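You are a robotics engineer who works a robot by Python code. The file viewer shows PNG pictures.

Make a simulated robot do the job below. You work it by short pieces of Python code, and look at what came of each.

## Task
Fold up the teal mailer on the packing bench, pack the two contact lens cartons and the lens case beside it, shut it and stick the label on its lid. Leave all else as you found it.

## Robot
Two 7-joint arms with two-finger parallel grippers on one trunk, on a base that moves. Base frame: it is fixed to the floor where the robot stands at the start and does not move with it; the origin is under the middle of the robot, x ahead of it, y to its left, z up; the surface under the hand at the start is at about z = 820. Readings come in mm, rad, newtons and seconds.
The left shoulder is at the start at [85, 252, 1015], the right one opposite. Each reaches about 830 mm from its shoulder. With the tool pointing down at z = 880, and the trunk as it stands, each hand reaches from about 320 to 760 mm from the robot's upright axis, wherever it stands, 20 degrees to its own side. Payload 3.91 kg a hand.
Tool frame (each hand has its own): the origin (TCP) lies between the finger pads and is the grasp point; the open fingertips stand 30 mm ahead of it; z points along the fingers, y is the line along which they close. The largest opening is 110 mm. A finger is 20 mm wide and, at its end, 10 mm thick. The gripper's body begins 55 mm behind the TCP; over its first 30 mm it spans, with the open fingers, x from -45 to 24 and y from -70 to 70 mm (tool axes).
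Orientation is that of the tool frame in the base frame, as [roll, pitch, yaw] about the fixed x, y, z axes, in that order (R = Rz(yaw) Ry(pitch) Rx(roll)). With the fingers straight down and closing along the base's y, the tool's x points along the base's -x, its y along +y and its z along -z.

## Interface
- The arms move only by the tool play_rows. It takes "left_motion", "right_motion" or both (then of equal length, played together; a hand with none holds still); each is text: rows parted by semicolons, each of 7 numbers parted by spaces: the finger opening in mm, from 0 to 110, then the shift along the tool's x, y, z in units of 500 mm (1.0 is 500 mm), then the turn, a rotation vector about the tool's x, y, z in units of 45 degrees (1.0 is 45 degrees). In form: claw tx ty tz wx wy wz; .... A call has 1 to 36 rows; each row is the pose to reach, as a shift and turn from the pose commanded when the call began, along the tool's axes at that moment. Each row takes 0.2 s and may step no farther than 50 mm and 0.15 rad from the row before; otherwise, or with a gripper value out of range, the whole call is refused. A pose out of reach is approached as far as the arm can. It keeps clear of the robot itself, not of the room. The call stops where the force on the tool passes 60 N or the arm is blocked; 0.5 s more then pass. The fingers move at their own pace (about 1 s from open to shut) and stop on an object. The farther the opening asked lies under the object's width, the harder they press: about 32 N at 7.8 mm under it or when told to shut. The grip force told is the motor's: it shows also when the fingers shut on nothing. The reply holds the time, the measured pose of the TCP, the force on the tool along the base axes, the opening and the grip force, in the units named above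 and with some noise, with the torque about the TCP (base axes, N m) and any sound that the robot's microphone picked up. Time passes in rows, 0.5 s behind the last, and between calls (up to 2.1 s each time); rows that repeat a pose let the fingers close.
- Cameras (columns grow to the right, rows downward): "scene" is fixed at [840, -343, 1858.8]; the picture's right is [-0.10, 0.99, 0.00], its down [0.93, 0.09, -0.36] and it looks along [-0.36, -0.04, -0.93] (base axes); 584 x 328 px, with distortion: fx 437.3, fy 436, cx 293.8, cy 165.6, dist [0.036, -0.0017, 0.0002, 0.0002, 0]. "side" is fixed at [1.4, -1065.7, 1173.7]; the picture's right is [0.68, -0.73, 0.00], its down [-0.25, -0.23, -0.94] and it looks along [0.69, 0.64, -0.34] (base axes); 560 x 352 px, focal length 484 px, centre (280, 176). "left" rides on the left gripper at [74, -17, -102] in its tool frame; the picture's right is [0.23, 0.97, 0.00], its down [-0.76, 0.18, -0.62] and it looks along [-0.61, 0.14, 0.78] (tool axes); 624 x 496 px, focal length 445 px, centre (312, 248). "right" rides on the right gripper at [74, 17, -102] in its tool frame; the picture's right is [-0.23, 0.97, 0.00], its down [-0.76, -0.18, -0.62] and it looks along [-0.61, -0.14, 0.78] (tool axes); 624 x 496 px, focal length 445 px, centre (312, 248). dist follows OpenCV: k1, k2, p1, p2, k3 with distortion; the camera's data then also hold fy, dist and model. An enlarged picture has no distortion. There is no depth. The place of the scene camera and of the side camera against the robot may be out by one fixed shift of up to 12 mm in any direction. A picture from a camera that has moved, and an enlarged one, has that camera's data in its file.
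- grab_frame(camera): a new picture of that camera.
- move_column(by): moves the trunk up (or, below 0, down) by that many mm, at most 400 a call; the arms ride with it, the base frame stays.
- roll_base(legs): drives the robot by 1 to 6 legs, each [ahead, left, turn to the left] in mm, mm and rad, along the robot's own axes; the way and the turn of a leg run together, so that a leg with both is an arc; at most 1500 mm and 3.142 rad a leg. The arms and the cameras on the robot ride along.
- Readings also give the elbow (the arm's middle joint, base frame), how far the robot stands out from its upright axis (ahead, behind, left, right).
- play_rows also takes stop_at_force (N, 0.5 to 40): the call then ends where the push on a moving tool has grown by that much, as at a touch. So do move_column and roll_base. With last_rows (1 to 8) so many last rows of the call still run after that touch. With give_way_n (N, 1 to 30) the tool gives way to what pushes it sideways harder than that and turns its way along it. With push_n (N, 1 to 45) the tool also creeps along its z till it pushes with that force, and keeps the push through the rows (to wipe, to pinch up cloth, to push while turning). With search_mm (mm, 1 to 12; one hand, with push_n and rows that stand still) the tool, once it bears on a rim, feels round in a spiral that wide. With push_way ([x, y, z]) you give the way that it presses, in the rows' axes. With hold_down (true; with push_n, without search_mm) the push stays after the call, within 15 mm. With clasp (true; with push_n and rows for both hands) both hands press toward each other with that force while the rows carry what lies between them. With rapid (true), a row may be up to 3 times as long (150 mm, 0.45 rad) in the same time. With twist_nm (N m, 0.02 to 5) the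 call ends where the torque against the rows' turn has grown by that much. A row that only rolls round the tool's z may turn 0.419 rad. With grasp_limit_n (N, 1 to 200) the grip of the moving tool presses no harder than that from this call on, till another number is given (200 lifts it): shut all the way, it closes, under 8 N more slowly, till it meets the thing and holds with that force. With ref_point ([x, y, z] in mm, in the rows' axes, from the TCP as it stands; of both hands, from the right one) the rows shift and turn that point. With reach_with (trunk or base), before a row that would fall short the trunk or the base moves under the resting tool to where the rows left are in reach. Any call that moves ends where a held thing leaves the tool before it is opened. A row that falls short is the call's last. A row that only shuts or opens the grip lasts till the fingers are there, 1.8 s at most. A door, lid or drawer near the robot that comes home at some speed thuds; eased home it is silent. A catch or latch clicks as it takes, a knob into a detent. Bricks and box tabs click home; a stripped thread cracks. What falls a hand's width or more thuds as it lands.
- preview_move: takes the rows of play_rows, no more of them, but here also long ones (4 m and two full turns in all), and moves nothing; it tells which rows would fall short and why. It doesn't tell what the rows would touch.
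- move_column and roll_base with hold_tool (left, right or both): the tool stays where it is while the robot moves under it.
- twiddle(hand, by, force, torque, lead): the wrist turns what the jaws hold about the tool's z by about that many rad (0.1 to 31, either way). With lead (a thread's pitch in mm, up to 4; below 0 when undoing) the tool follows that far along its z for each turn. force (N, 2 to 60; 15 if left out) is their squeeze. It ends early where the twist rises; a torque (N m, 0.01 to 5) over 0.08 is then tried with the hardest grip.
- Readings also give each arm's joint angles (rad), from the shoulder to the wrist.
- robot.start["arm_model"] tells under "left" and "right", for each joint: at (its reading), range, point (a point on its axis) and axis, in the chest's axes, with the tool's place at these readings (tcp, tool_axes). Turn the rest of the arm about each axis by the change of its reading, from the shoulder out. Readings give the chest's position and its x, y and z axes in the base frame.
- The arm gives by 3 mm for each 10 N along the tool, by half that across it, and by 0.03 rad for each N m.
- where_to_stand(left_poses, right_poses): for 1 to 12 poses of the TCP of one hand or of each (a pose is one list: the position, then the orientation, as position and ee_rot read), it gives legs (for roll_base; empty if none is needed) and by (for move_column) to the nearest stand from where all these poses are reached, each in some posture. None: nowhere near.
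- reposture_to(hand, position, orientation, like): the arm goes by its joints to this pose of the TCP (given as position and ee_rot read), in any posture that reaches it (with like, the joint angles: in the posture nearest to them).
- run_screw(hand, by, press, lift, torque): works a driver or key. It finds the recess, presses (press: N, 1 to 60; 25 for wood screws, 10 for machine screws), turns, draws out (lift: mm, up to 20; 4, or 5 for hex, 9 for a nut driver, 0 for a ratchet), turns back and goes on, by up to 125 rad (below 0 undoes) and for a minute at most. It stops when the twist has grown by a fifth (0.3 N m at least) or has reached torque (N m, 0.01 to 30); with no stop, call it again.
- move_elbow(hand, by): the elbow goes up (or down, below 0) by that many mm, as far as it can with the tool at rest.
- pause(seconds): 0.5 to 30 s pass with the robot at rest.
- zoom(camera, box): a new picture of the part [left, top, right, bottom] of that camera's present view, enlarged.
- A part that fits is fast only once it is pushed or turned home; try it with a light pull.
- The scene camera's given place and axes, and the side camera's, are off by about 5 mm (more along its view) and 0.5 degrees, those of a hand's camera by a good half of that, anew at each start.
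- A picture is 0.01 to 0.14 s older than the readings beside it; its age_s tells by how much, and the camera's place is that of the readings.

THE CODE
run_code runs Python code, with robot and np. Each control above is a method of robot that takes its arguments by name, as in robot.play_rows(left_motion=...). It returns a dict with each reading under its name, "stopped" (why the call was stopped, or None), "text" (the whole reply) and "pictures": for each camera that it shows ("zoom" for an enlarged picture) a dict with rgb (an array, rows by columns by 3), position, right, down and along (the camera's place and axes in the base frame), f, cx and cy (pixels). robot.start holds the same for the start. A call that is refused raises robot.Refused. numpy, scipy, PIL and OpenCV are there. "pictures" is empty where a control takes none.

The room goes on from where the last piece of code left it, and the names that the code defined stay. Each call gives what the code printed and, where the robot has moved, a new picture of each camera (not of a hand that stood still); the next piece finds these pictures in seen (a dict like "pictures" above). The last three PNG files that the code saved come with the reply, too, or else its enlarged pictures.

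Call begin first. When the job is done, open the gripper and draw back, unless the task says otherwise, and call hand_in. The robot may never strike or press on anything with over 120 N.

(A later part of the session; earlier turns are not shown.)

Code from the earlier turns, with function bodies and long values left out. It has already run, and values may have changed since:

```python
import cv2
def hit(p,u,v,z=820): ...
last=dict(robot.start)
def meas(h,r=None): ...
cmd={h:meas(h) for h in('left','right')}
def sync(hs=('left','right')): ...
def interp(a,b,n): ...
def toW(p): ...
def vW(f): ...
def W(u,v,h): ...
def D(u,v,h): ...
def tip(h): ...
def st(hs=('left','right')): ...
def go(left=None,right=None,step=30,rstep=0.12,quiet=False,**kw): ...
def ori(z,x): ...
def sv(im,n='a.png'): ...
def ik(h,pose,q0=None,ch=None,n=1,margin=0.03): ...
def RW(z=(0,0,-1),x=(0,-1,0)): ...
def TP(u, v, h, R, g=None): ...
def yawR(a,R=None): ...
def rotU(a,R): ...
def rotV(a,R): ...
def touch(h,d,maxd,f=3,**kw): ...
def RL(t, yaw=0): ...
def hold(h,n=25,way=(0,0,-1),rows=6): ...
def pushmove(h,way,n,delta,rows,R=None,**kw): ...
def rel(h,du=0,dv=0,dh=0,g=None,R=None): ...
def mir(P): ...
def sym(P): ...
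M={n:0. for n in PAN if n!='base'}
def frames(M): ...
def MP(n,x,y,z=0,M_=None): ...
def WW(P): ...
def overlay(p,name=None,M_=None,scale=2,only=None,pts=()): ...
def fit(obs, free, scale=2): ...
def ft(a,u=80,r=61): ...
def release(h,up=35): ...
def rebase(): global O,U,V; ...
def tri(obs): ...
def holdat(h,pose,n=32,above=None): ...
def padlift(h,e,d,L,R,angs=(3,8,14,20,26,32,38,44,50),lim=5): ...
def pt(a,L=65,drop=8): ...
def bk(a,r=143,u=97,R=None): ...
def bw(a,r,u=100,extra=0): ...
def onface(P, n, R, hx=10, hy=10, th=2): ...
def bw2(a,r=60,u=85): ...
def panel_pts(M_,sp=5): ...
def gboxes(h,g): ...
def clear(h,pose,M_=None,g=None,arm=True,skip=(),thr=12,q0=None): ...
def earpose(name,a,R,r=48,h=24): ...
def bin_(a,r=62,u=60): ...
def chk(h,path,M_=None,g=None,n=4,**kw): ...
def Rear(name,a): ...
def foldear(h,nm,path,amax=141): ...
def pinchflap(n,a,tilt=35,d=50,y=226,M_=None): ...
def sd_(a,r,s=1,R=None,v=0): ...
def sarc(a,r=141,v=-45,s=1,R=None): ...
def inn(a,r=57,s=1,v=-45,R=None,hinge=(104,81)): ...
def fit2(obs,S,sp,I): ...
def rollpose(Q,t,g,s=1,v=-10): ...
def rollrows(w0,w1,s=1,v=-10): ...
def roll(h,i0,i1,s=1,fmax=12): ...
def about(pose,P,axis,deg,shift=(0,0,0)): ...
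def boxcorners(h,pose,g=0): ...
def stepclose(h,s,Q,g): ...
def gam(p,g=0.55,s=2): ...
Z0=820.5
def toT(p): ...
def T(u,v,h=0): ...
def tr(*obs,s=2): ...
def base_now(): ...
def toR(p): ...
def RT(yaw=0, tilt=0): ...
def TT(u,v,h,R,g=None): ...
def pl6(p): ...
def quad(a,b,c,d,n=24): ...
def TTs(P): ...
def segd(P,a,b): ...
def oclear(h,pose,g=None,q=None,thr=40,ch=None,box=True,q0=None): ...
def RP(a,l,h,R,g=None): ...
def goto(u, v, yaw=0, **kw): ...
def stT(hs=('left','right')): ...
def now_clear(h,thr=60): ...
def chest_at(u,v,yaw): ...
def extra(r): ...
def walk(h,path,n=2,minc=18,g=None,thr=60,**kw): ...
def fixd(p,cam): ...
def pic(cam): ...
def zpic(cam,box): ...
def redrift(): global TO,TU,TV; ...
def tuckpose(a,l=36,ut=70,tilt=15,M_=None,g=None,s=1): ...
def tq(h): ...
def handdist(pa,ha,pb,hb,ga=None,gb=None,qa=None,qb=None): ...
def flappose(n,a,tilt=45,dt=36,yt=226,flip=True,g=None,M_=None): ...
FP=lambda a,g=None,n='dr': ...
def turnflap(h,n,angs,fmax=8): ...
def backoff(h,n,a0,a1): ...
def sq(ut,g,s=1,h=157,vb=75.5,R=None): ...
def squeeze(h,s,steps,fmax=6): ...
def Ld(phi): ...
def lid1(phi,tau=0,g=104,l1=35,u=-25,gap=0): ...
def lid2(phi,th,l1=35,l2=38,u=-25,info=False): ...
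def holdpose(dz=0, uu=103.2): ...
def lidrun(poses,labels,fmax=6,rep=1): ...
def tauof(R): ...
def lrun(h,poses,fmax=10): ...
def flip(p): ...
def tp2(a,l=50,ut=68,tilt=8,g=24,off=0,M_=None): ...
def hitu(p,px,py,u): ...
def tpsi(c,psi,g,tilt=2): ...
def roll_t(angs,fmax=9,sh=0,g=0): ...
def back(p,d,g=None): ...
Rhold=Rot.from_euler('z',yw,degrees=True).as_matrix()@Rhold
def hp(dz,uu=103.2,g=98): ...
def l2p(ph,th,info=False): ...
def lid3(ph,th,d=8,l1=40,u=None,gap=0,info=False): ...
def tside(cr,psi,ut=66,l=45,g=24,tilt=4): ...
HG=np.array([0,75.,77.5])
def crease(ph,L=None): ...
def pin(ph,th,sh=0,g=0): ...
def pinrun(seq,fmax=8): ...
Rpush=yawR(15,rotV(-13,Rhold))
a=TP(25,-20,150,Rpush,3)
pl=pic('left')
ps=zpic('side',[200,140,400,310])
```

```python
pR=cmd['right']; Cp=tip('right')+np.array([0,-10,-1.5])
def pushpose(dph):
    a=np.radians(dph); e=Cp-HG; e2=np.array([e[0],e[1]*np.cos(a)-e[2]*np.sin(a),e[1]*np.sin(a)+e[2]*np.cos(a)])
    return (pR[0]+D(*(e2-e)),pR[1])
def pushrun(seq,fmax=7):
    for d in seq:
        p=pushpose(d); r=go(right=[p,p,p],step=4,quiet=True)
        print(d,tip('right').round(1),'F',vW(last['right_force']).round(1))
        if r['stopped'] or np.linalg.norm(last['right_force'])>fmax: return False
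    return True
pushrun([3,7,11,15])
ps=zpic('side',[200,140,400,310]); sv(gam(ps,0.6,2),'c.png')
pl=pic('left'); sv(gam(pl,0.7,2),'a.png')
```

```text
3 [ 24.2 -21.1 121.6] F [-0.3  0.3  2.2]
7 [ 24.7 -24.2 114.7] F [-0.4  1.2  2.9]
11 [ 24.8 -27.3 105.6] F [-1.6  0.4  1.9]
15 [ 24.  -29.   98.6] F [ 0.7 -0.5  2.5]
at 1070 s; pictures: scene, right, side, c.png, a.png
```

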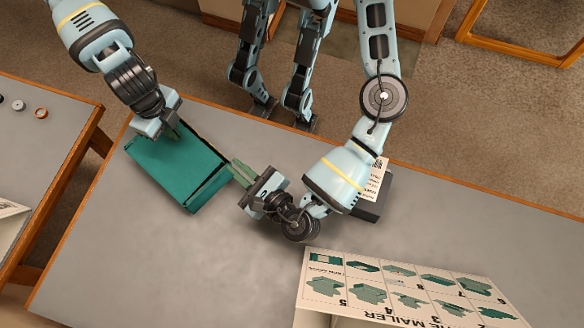

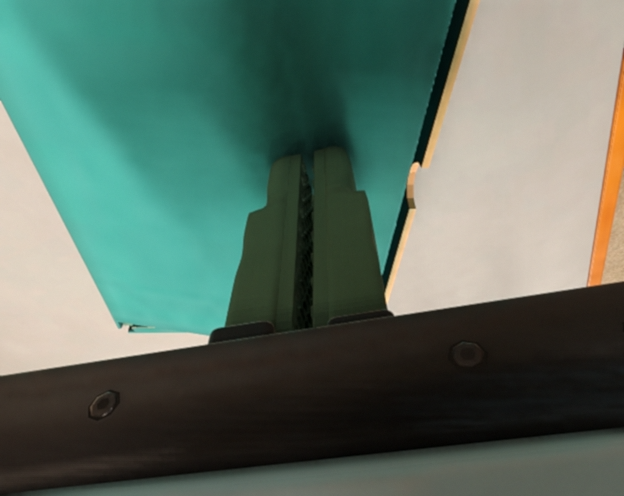

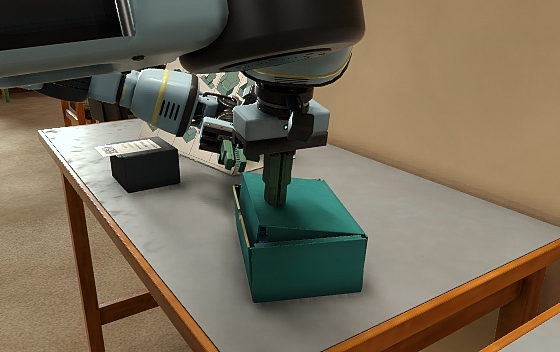

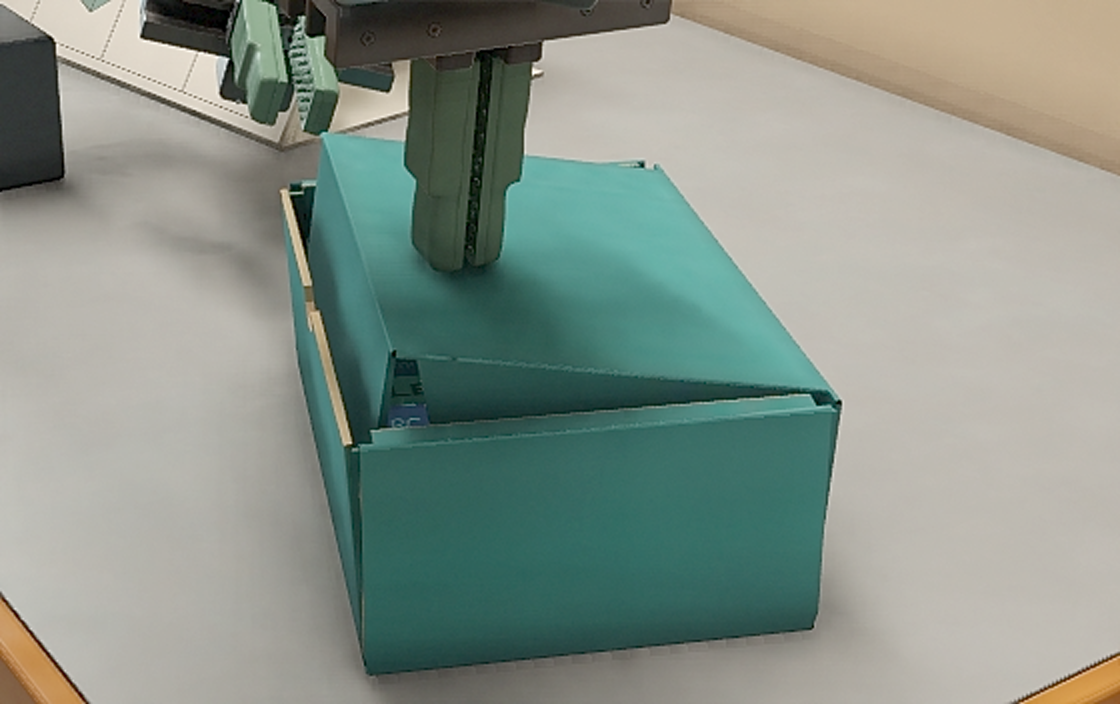

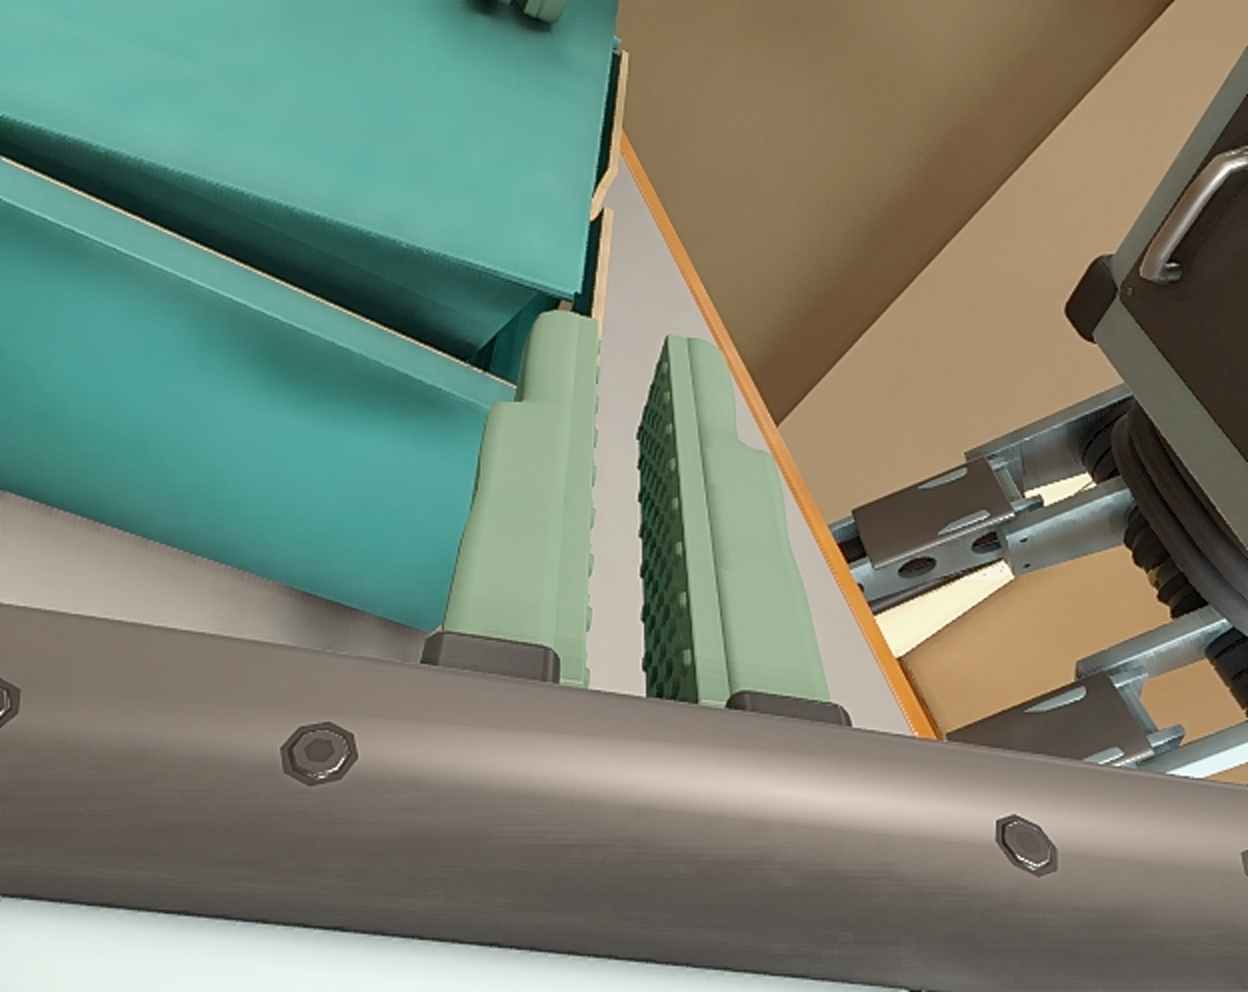

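```python
pushrun([18,21,23,24.5,25.7],fmax=7)
ps=zpic('side',[200,140,400,310]); sv(gam(ps,0.6,2),'c.png')
pl=pic('left'); sv(gam(pl,0.7,2),'a.png')
```

```text
18 [ 23.4 -29.   92.1] F [0.5 0.2 1.1]
21 [ 23.3 -29.1  87.1] F [-1.4 -1.   1.9]
23 [ 23.2 -29.1  82.5] F [-0.8 -1.4  1.5]
24.5 [ 23.2 -30.1  79.4] F [-0.6 -0.7  0.8]
25.7 [ 23.4 -29.3  77.1] F [-0.7 -0.2  1. ]
at 1074 s; pictures: scene, right, side, c.png, a.png
```

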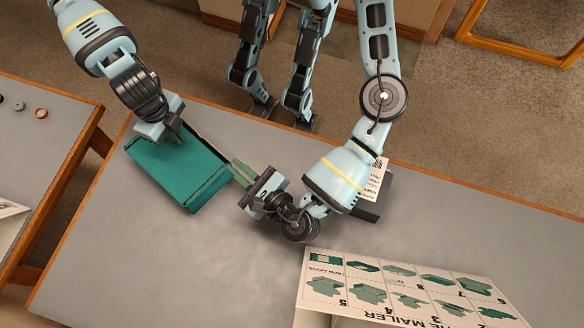

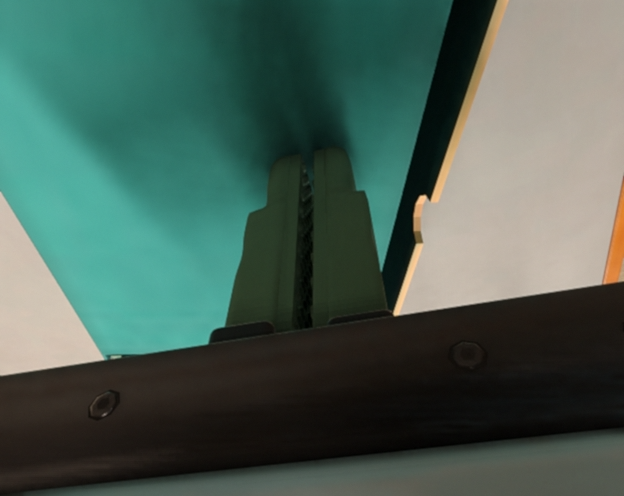

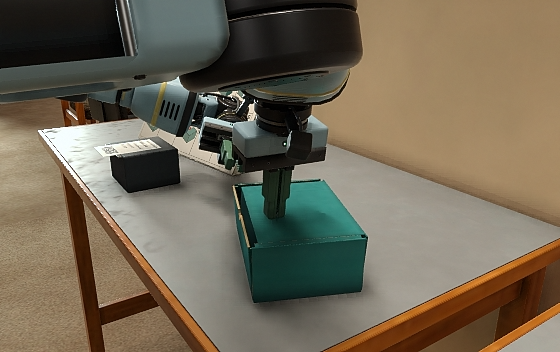

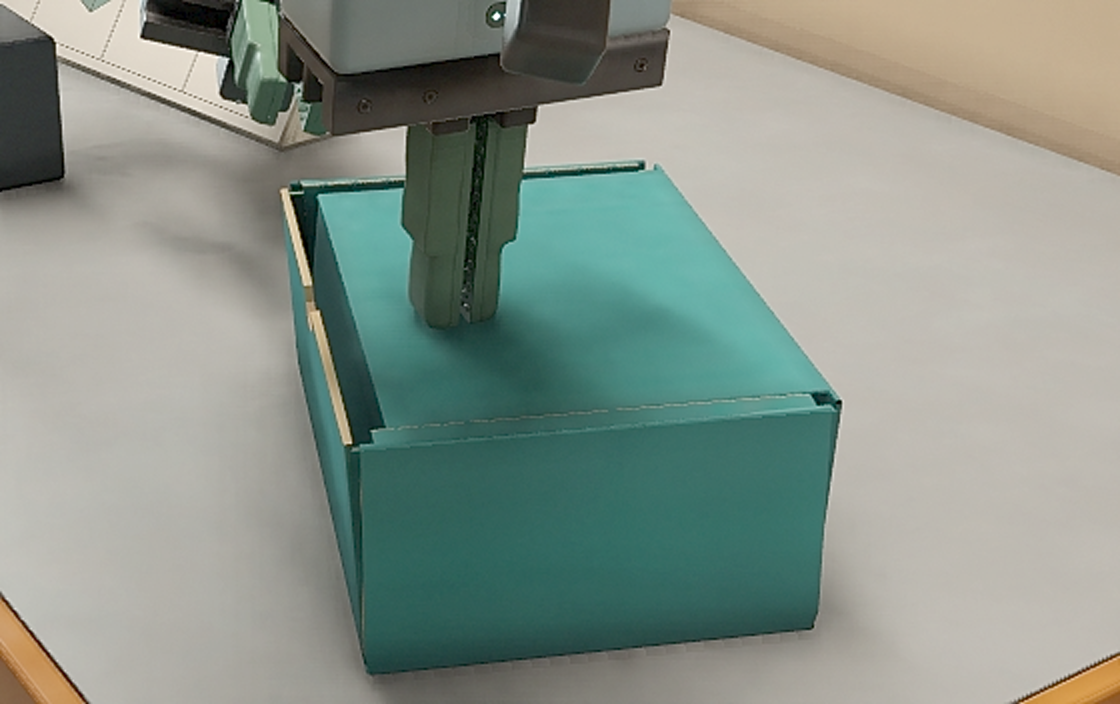

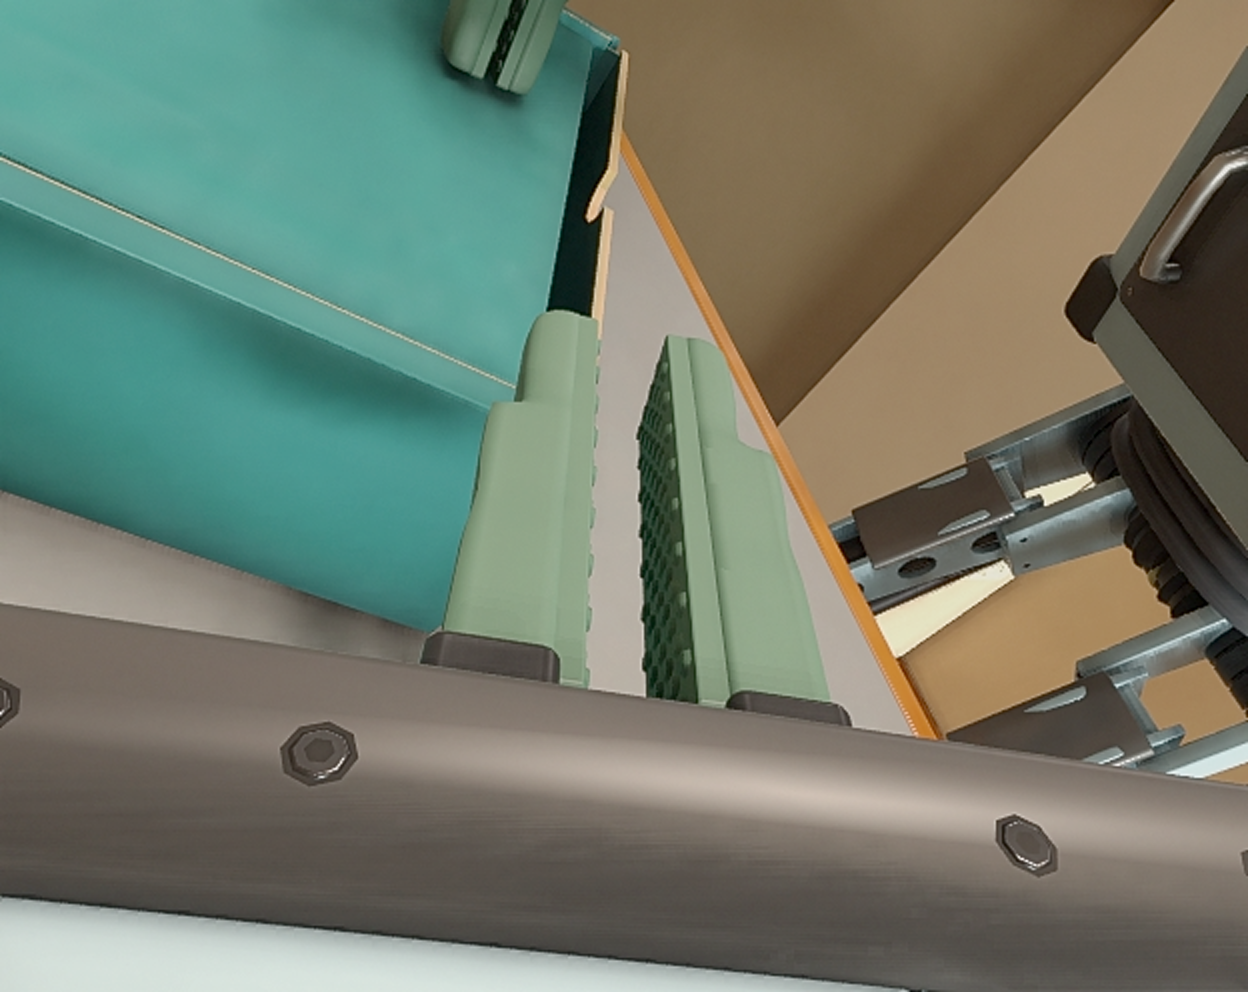

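```python
for dz in (3,3,4,6,10):
    r=go(right=[rel('right',0,0,dz)]*3,step=3,quiet=True); print(tip('right').round(1),vW(last['right_force']).round(1))
r=go(right=[rel('right',0,0,25)],step=8)
ps=zpic('side',[200,140,400,310]); sv(gam(ps,0.6,2),'c.png')
pl=pic('left'); sv(gam(pl,0.7,2),'a.png')
```

```text
[ 22.4 -29.8  79.4] [0.5 0.6 0.3]
[ 22.9 -28.7  83.2] [-0.2 -0.1 -0.4]
[ 23.  -29.   85.9] [-0.  -0.6  0.3]
[ 23.3 -29.7  92.5] [0.  0.1 0. ]
[ 24.3 -29.3 102.3] [ 0.2  0.2 -0.9]
r tip [ 23.5 -29.1 127.4] F [-0.3 -0.3  0.3] open 2.7 gf 0.0 err 0.5 0.003
at 1080 s; pictures: scene, right, side, c.png, a.png
```

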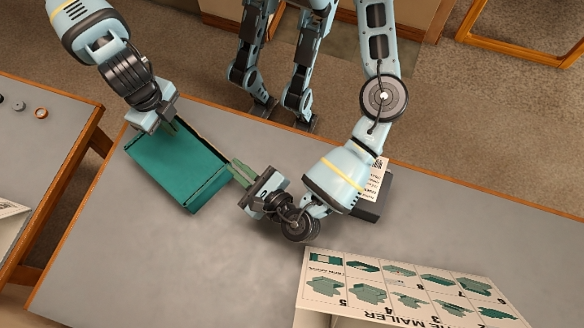

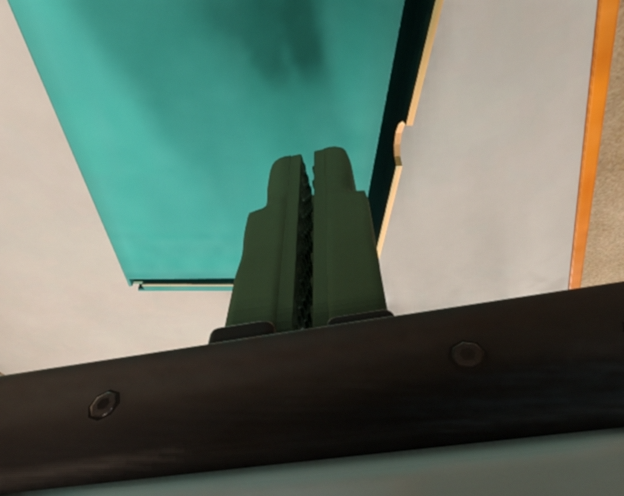

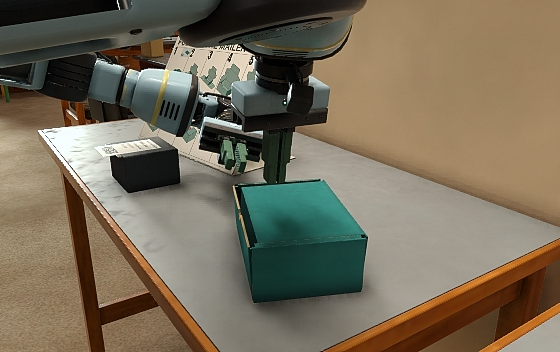

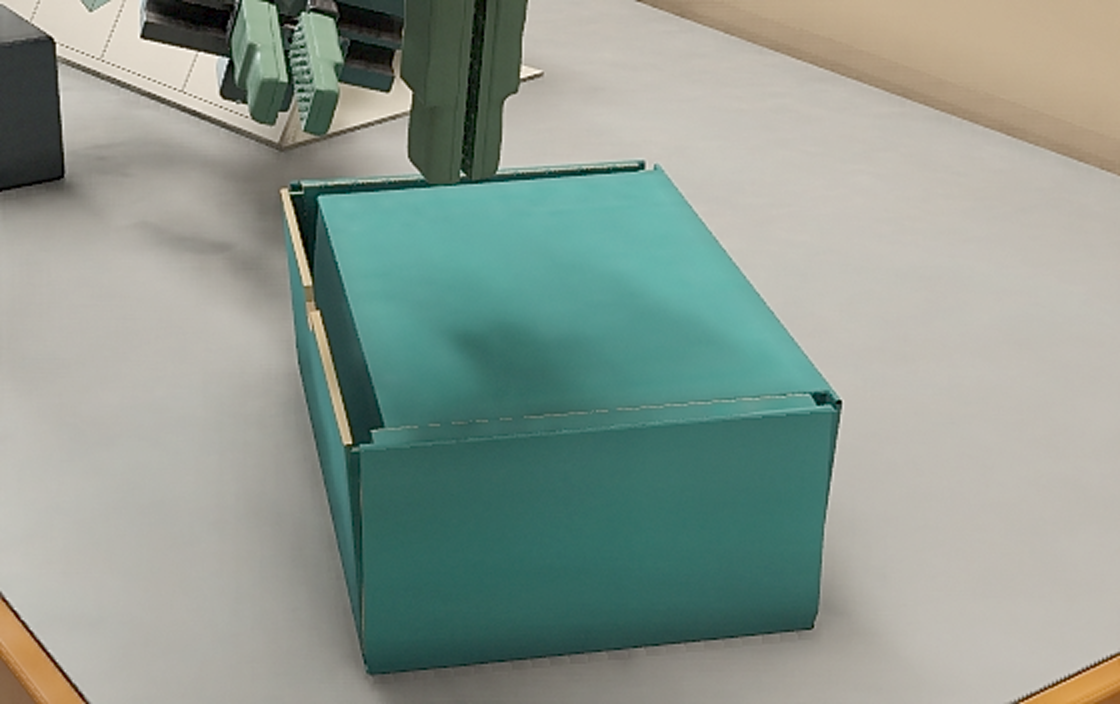

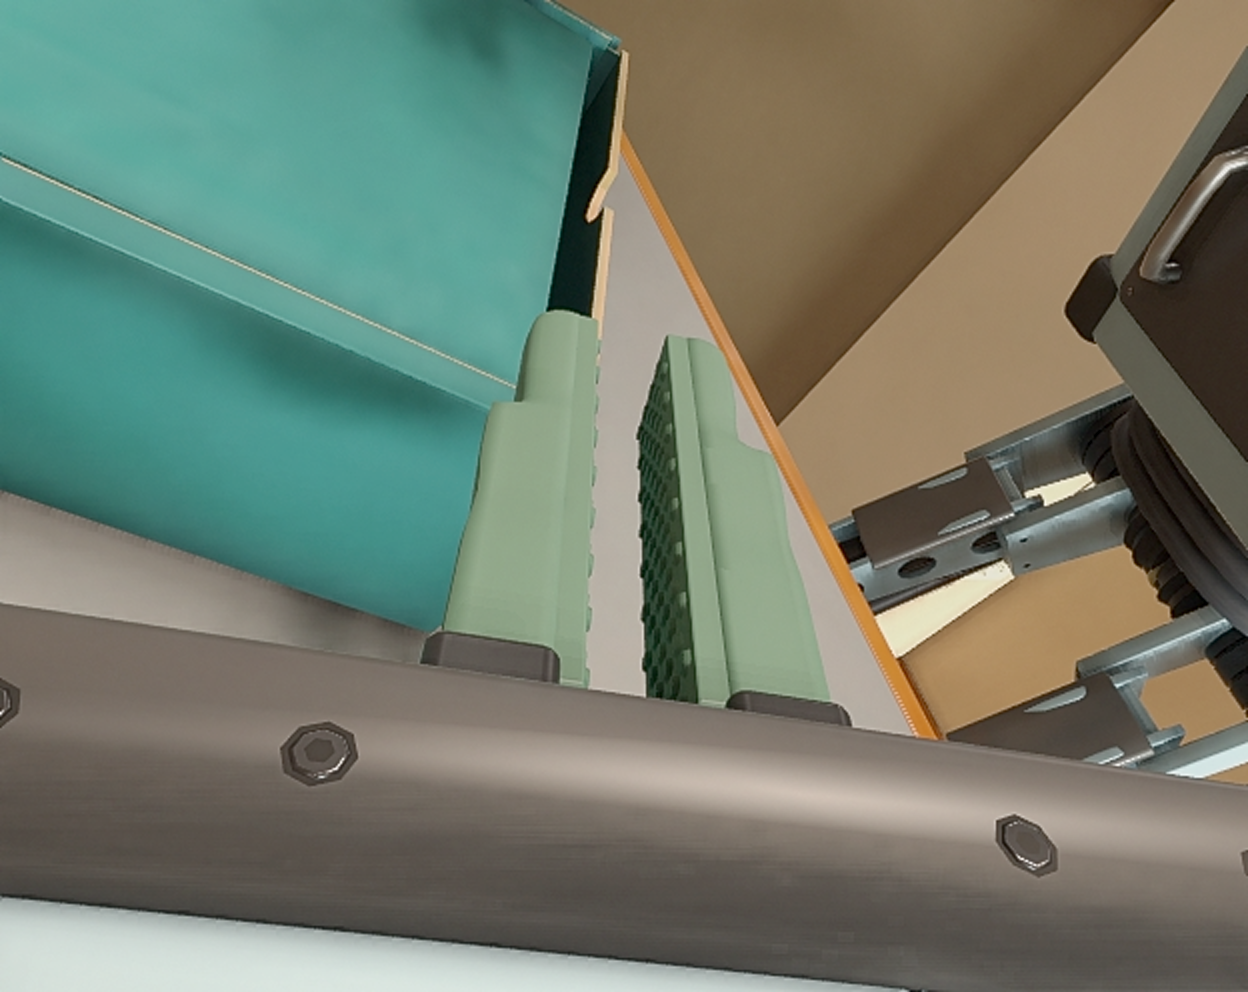

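```python
M.update(lid=Ld(92),tuck=82,F=87)
sync()
r=go(right=[TP(110,-20,190,Rpush,3)],step=20)
Rl=cmd['left'][1]
path=[TP(-110,-70,170,Rl,10),TP(-115,-80,215,ori(D(0.9,0.1,-0.35),D(0.2,0.5,0.8)),10),TP(-120,-85,230,ori(D(0.7,0.1,-0.7),D(0.5,0.5,0.6)),10),TP(-130,-60,210,RL(12),62)]
walk('left',path,n=2,minc=15); st()
```

```text
r tip [109.4 -19.7 190.8] F [-0.4 -1.1  1. ] open 2.7 gf 0.1 err 1.0 0.002
[-327.  173.  137.] elbow [-631.  -11.  252.] [ 0.1 -0.5  0.1] [(45, 'tipB', 'box'), (51, 'fore', 'card')]
[-323.  167.  170.] elbow [-641.  -14.  272.] [ 0.9 -0.1  0.3] []
[-328.  166.  194.] elbow [-670.  -30.  298.] [-0.5  0.1  0.2] []
[-333.  161.  216.] elbow [-689.  -41.  326.] [-0.4 -0.2 -0.8] []
[-336.  159.  223.] elbow [-691.  -40.  355.] [ 0.   0.  -0.5] []
[-340.  158.  230.] elbow [-683.  -41.  390.] [ 0.4 -0.3 -0.3] []
[-339.  169.  218.] elbow [-643.  -21.  411.] [ 0.7  0.2 -0.1] []
[-337.  186.  211.] elbow [-606.   -5.  435.] [ 0.2 -1.2  0.2] []
l tip [-129.4  -59.8  211.1] F [0.9 0.8 0.2] open 62.3 gf 0.1 err 1.4 0.004
r tip [109.1 -19.6 190.8] F [0.  0.5 0.2] open 2.7 gf 0.1 err 1.3 0.002
at 1089 s; pictures: scene, right, left, side
```

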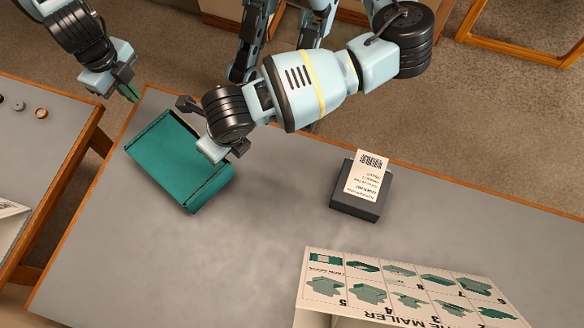

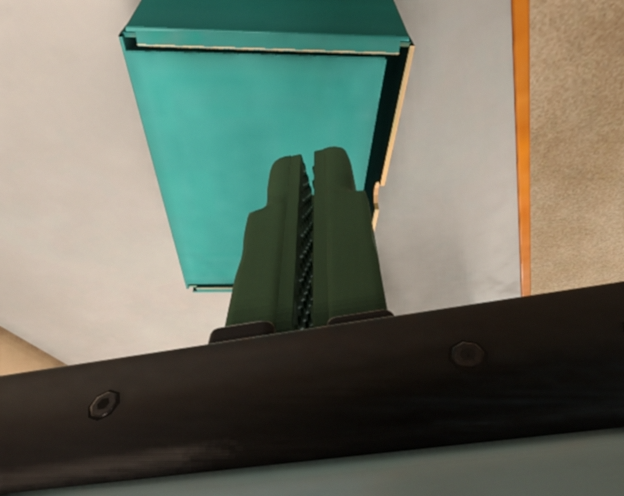

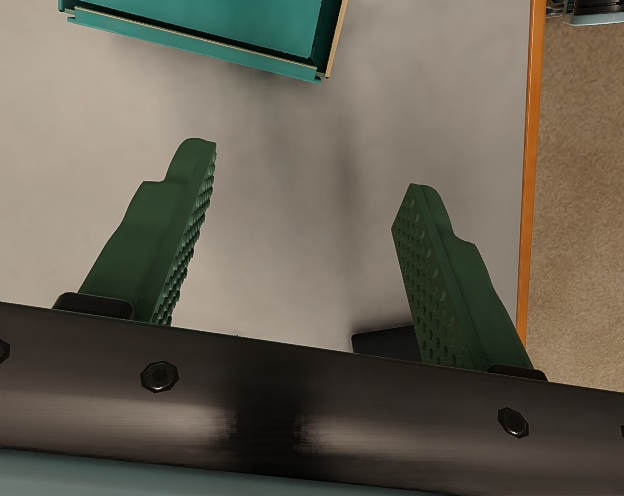

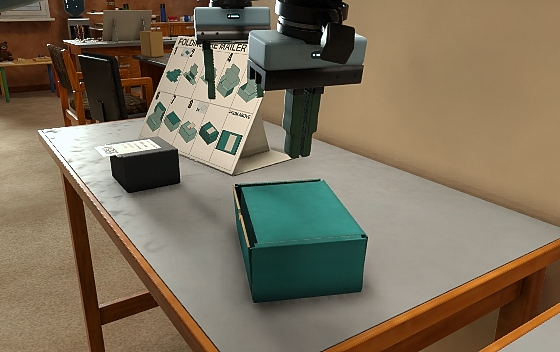

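```python
z1=zpic('side',[170,85,260,165]); sv(gam(z1,0.8,2),'a.png')
z2=zpic('scene',[296,240,420,310]); sv(gam(z2,0.8,2)[::-1,::-1].copy(),'b.png')
z3=zpic('scene',[310,140,420,230]); sv(gam(z3,0.7,2),'c.png')
```

```text
at 1089 s; pictures: a.png, b.png, c.png
```

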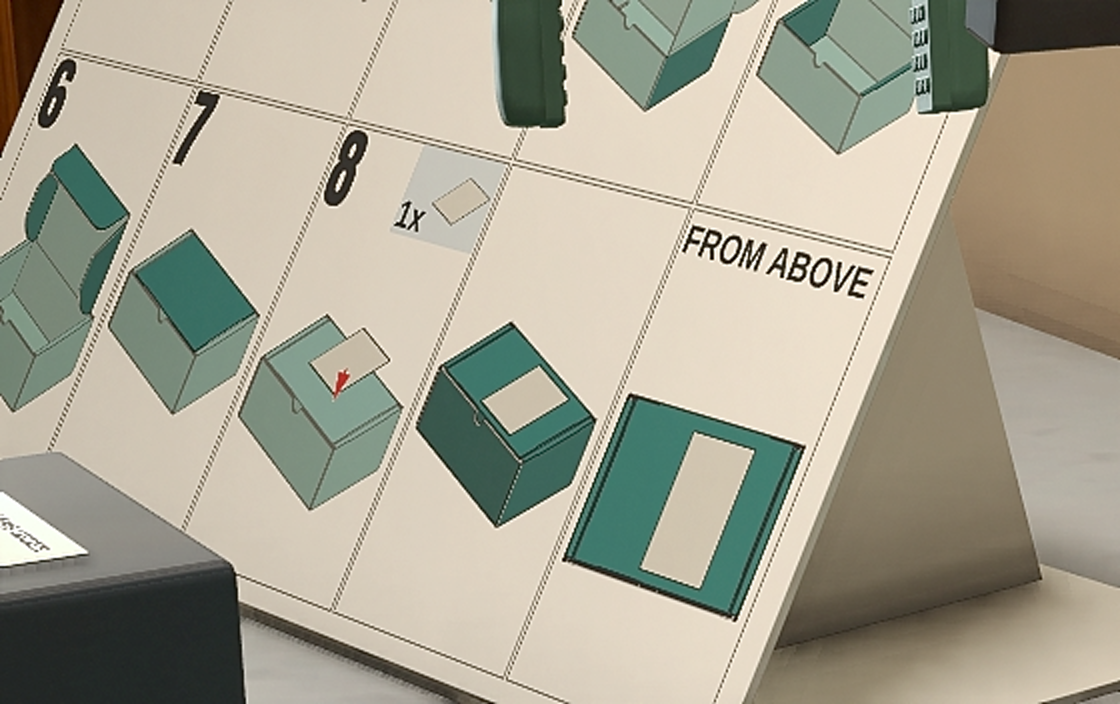

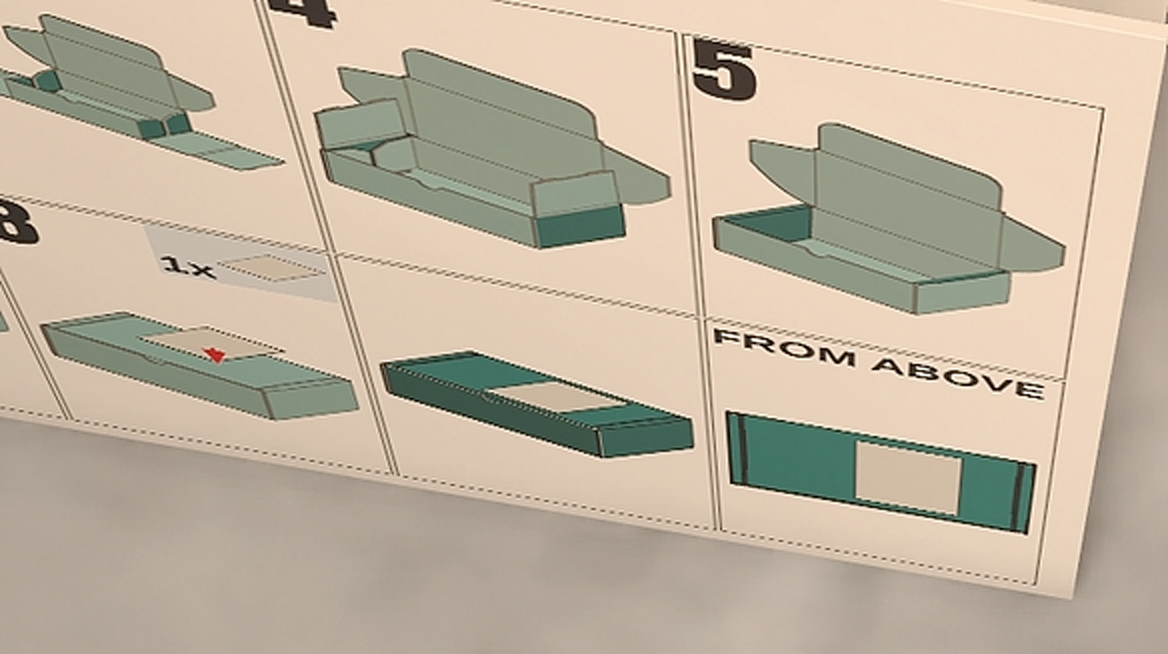

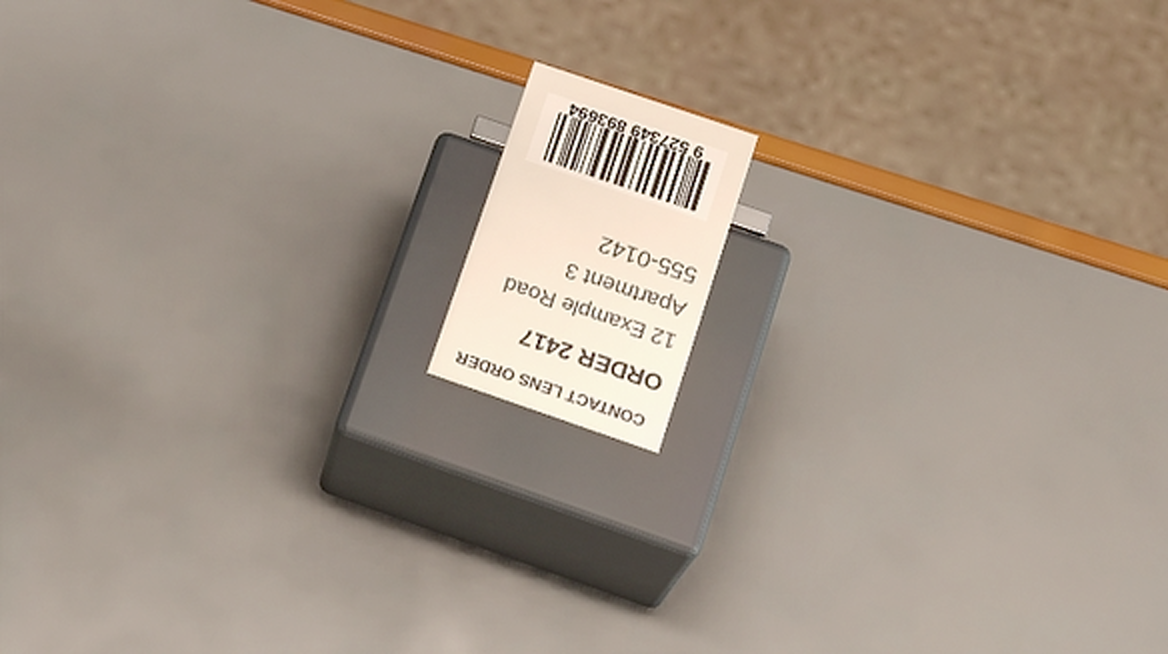

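```python
z1=zpic('side',[212,126,242,158]); sv(gam(z1,0.8,2),'a.png')
z2=zpic('scene',[304,249,348,272]); sv(gam(z2,0.8,2)[::-1,::-1].copy(),'b.png')
z3=zpic('side',[195,118,227,148]); sv(gam(z3,0.8,2),'c.png')
print(z1['rgb'].shape,z2['rgb'].shape)
```

```text
(352, 560, 3) (327, 584, 3)
at 1089 s; pictures: a.png, b.png, c.png
```

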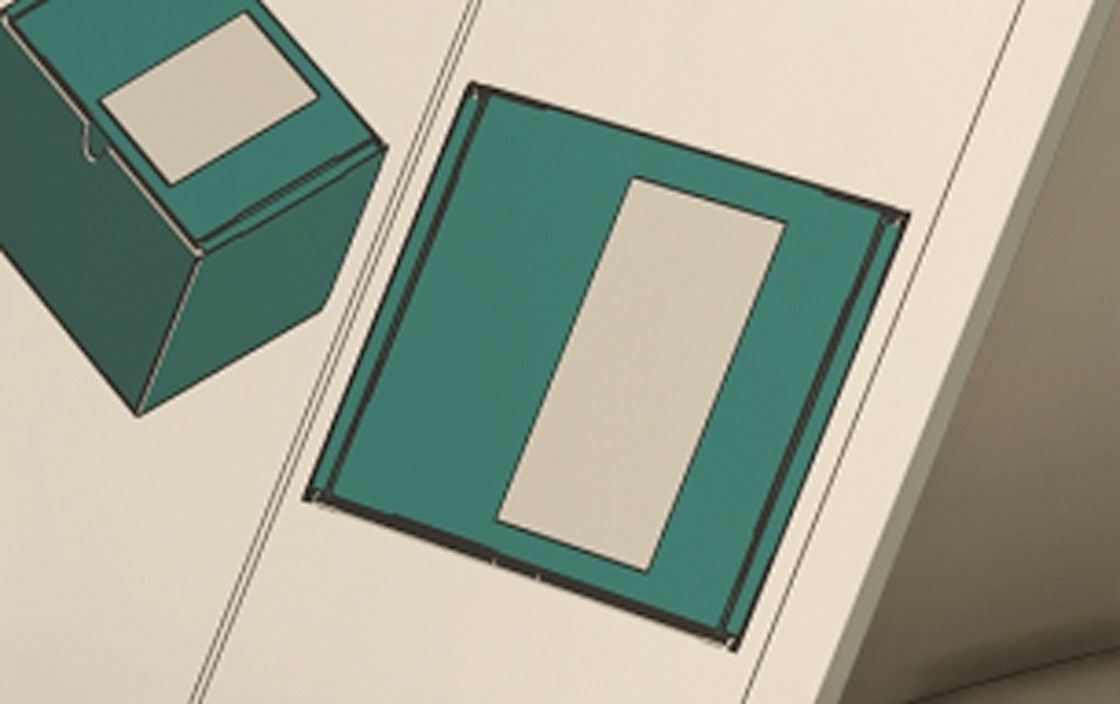

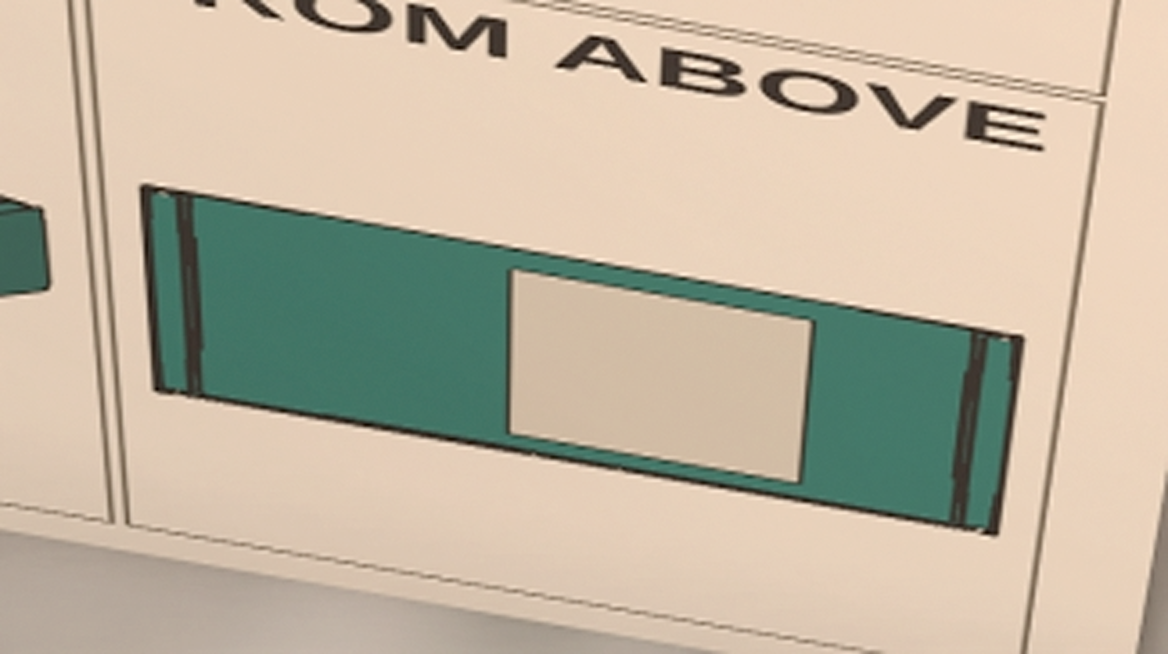

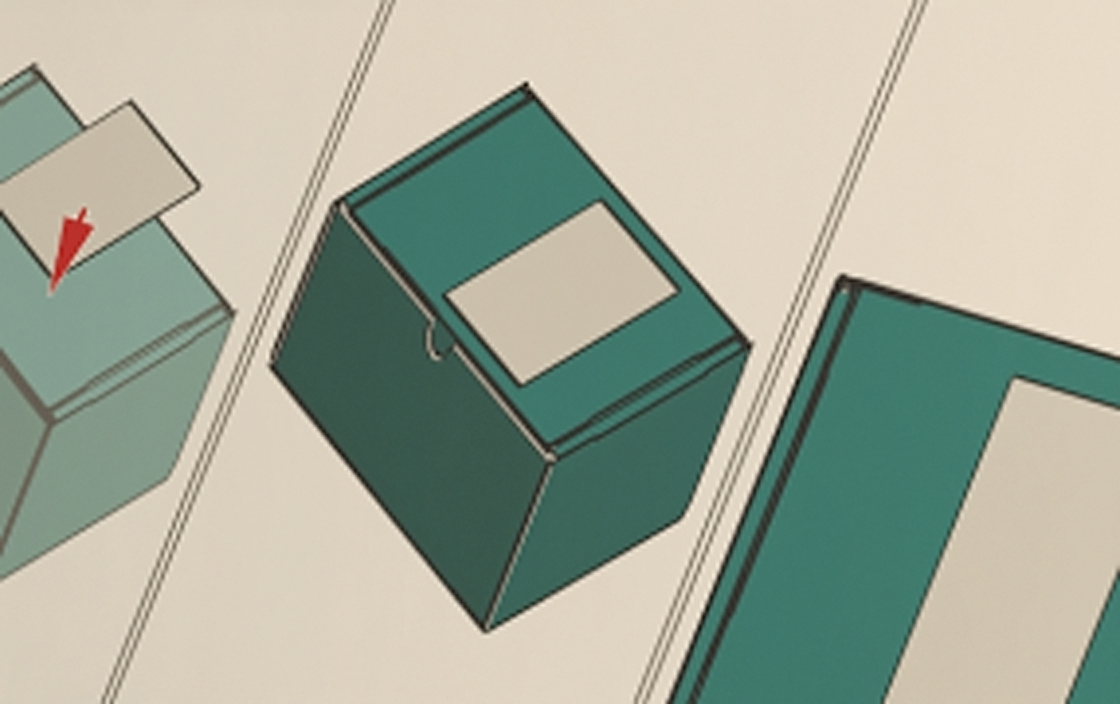

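```python
dst=np.float32([[-110,71.3],[110,71.3],[110,-71.3],[-110,-71.3]])
for box,lab in (([(471,83),(909,215),(736,651),(304,497)],[(633,177),(788,224),(647,573),(497,519)]),([(142,185),(1023,338),(997,534),(155,391)],[(511,268),(815,321),(801,484),(509,433)])):
    H=cv2.getPerspectiveTransform(np.float32(box),dst); L=cv2.perspectiveTransform(np.float32([lab]),H)[0]; print(L.round(1).tolist(),L.mean(0).round(1))
z4=zpic('side',[90,130,190,200]); sv(gam(z4,0.7,2),'a.png')
z3=zpic('scene',[310,140,420,230])
for z in (55,60,65,70):
    P=np.array([toT(hit(z3,x/2,y/2,Z0+z)) for x,y in ((533,62),(758,135),(661,453),(427,373))]); print(z,P.round(1).tolist(),[round(float(np.linalg.norm(P[i]-P[(i+1)%4])),1) for i in range(4)])
```

```text
[[-17.899999618530273, 57.599998474121094], [59.29999923706055, 57.79999923706055], [58.5, -58.0], [-17.399999618530273, -57.599998474121094]] [20.6 -0. ]
[[-18.700000762939453, 58.5], [57.79999923706055, 58.29999923706055], [57.79999923706055, -59.0], [-18.399999618530273, -58.0]] [19.6 -0. ]
55 [[-595.7, 24.7, 55.0], [-673.8, 25.8, 55.0], [-672.0, 142.8, 55.0], [-593.4, 141.4, 55.0]] [78.1, 116.9, 78.6, 116.7]
60 [[-595.7, 27.0, 60.0], [-673.4, 28.1, 60.0], [-671.6, 144.5, 60.0], [-593.4, 143.1, 60.0]] [77.7, 116.3, 78.2, 116.1]
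65 [[-595.6, 29.3, 65.0], [-672.9, 30.4, 65.0], [-671.2, 146.2, 65.0], [-593.4, 144.8, 65.0]] [77.3, 115.7, 77.8, 115.5]
70 [[-595.6, 31.6, 70.0], [-672.5, 32.8, 70.0], [-670.7, 147.9, 70.0], [-593.3, 146.5, 70.0]] [76.9, 115.1, 77.4, 114.9]
at 1089 s; pictures: a.png
```

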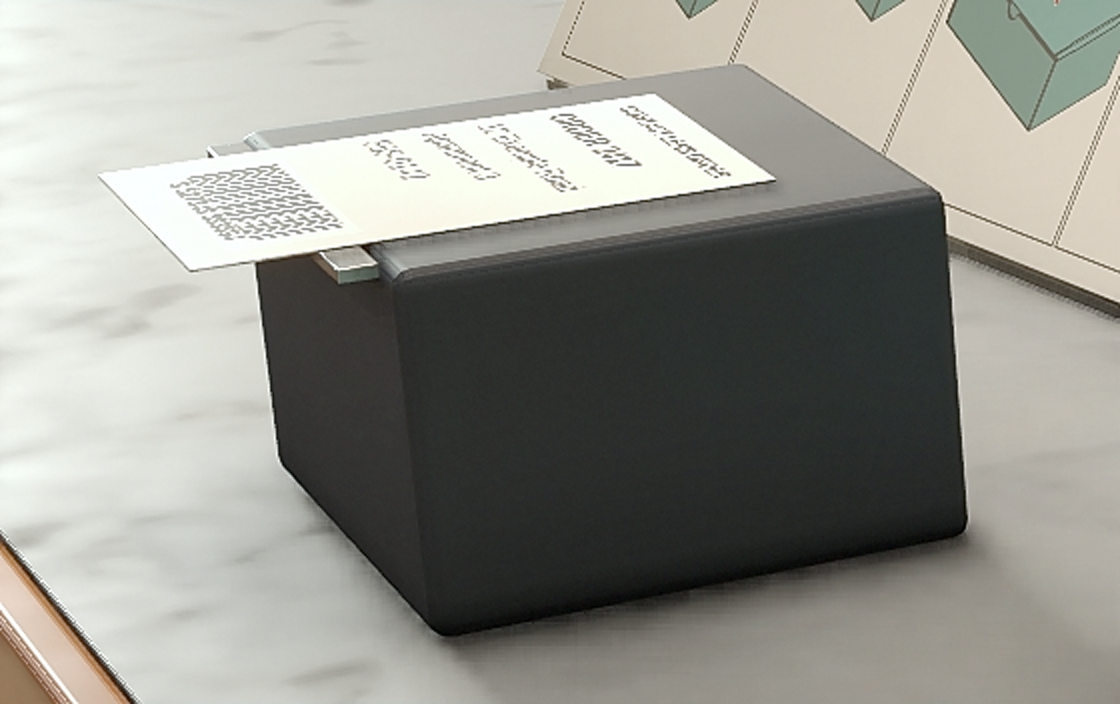

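```python
Rb=rotU(4,RW((0,0,-1),(0,1,0))); Rf=rotU(22,RW())
qL=np.array(last['left_joint angles']); qR=np.array(last['right_joint angles'])
pb=lambda v,h=64,g=80:TP(0,v,h,Rb,g); pf=lambda v,h=60,g=80:TP(0,v,h,Rf,g)
def simpath(h,path,q,n=2,other=None):
    cur=cmd[h]
    for w in path:
        for p in interp(cur,w[:2],n):
            s=ik(h,p,q0=q)
            if not s: print('noIK',toW(p[0]+30*p[1][:,2]).round()); continue
            q=s[0][0]; print(h[0],toW(p[0]+30*p[1][:,2]).round(),np.round(q,2),oclear(h,p+(w[2],),q=q,thr=40)[:3])
        cur=w[:2]
    return q
pathR=[TP(70,40,170,yawR(45,RW((0,0,-1),(1,0,0))),80),pb(100,130),pb(96)]
pathL=[TP(-70,-100,170,yawR(-45,RL(0)),80),pf(-105,130),pf(-98)]
q1=simpath('right',pathR,qR); q2=simpath('left',pathL,qL)
print(handdist(pb(82),'right',pf(-82),'left',80,80,q1,q2))
```

```text
r [ 90.  10. 180.] [ 2.29  0.27 -1.76  1.32 -1.24  1.45  2.33] []
r [ 70.  40. 170.] [ 2.25  0.12 -1.78  1.06 -1.29  1.53  1.97] []
r [ 35.  70. 150.] [ 2.17 -0.07 -1.77  0.72 -1.34  1.53  1.43] []
noIK [ -0. 100. 130.]
noIK [ 0. 98. 97.]
noIK [ 0. 96. 64.]
l [-100.  -81.  190.] [ 2.44  0.58 -1.93  1.6  -1.13  1.4  -1.31] []
l [ -70. -100.  170.] [ 2.43  0.53 -1.92  1.74 -1.24  1.39 -1.51] []
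l [ -36. -102.  149.] [ 2.43  0.5  -1.94  1.93 -1.48  1.25 -1.64] []
l [   0. -105.  130.] [ 2.42  0.47 -1.97  2.09 -1.76  1.12 -1.74] []
l [   0. -101.   95.] [ 2.35  0.45 -2.02  2.07 -1.85  1.09 -1.7 ] [(30, 'tipA', 'box')]
l [ -0. -98.  60.] [ 2.29  0.43 -2.06  2.05 -1.94  1.05 -1.67] [(15, 'tipA', 'box')]
101
at 1089 s; pictures: none, as the robot has not moved
```

```python
pc0=zpic('scene',[100,90,270,230]); sv(gam(pc0,0.6,2),'a.png')
```

```text
at 1089 s; pictures: a.png
```

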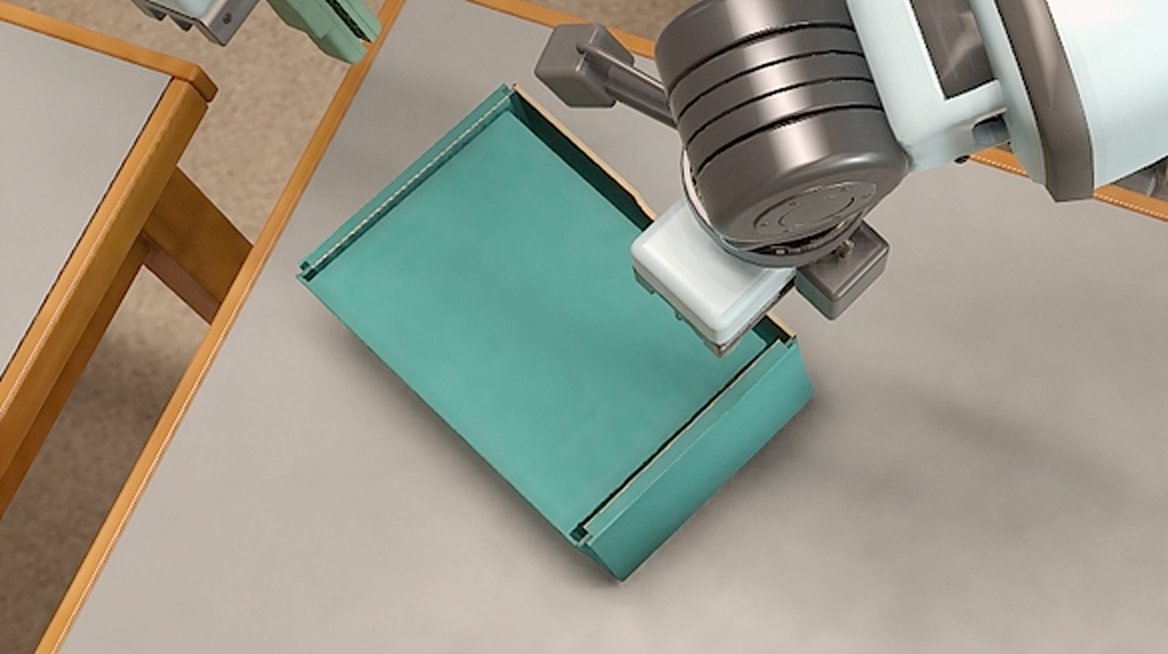

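```python
r=go(left=[TP(-130,-130,210,yawR(-30,RL(5)),80)],right=[TP(110,-60,200,yawR(20,Rpush),80)],step=20)
r=goto(-290,-285,-12)
print(toR(W(0,0,0)).round())
r=go(right=[TP(20,70,190,yawR(60,RW((0,0,-1),(1,0,0))),80)],left=[TP(-60,-150,170,yawR(-60,RL(0)),80)],step=20)
print(handdist(meas('right'),'right',meas('left'),'left',80,80,np.array(last['right_joint angles']),np.array(last['left_joint angles'])))
pr=pic('right'); pl=pic('left'); overlay(pr,'a.png',only=['Sr','Sl','F','B','lid']); overlay(pl,'b.png',only=['Sr','Sl','F','B','lid'])
```

```text
l tip [-129.9 -130.8  208.5] F [-0.2  0.7 -0.3] open 80.5 gf 0.1 err 1.8 0.006
r tip [109.9 -60.3 200.2] F [-0.2  0.3  0.4] open 79.7 gf 0.0 err 0.4 0.003
None [] base T [-290. -286.    0.] yaw -12.1 t 1092.2
[484.   6.   0.]
l tip [ -59.7 -147.2  169.5] F [ 0.6 -0.  -0.1] open 80.5 gf 0.0 err 2.8 0.004
r tip [ 20.6  71.2 189.4] F [0.2 0.6 2. ] open 79.7 gf 0.0 err 1.5 0.003
114
at 1095 s; pictures: scene, right, left, side, a.png, b.png
```

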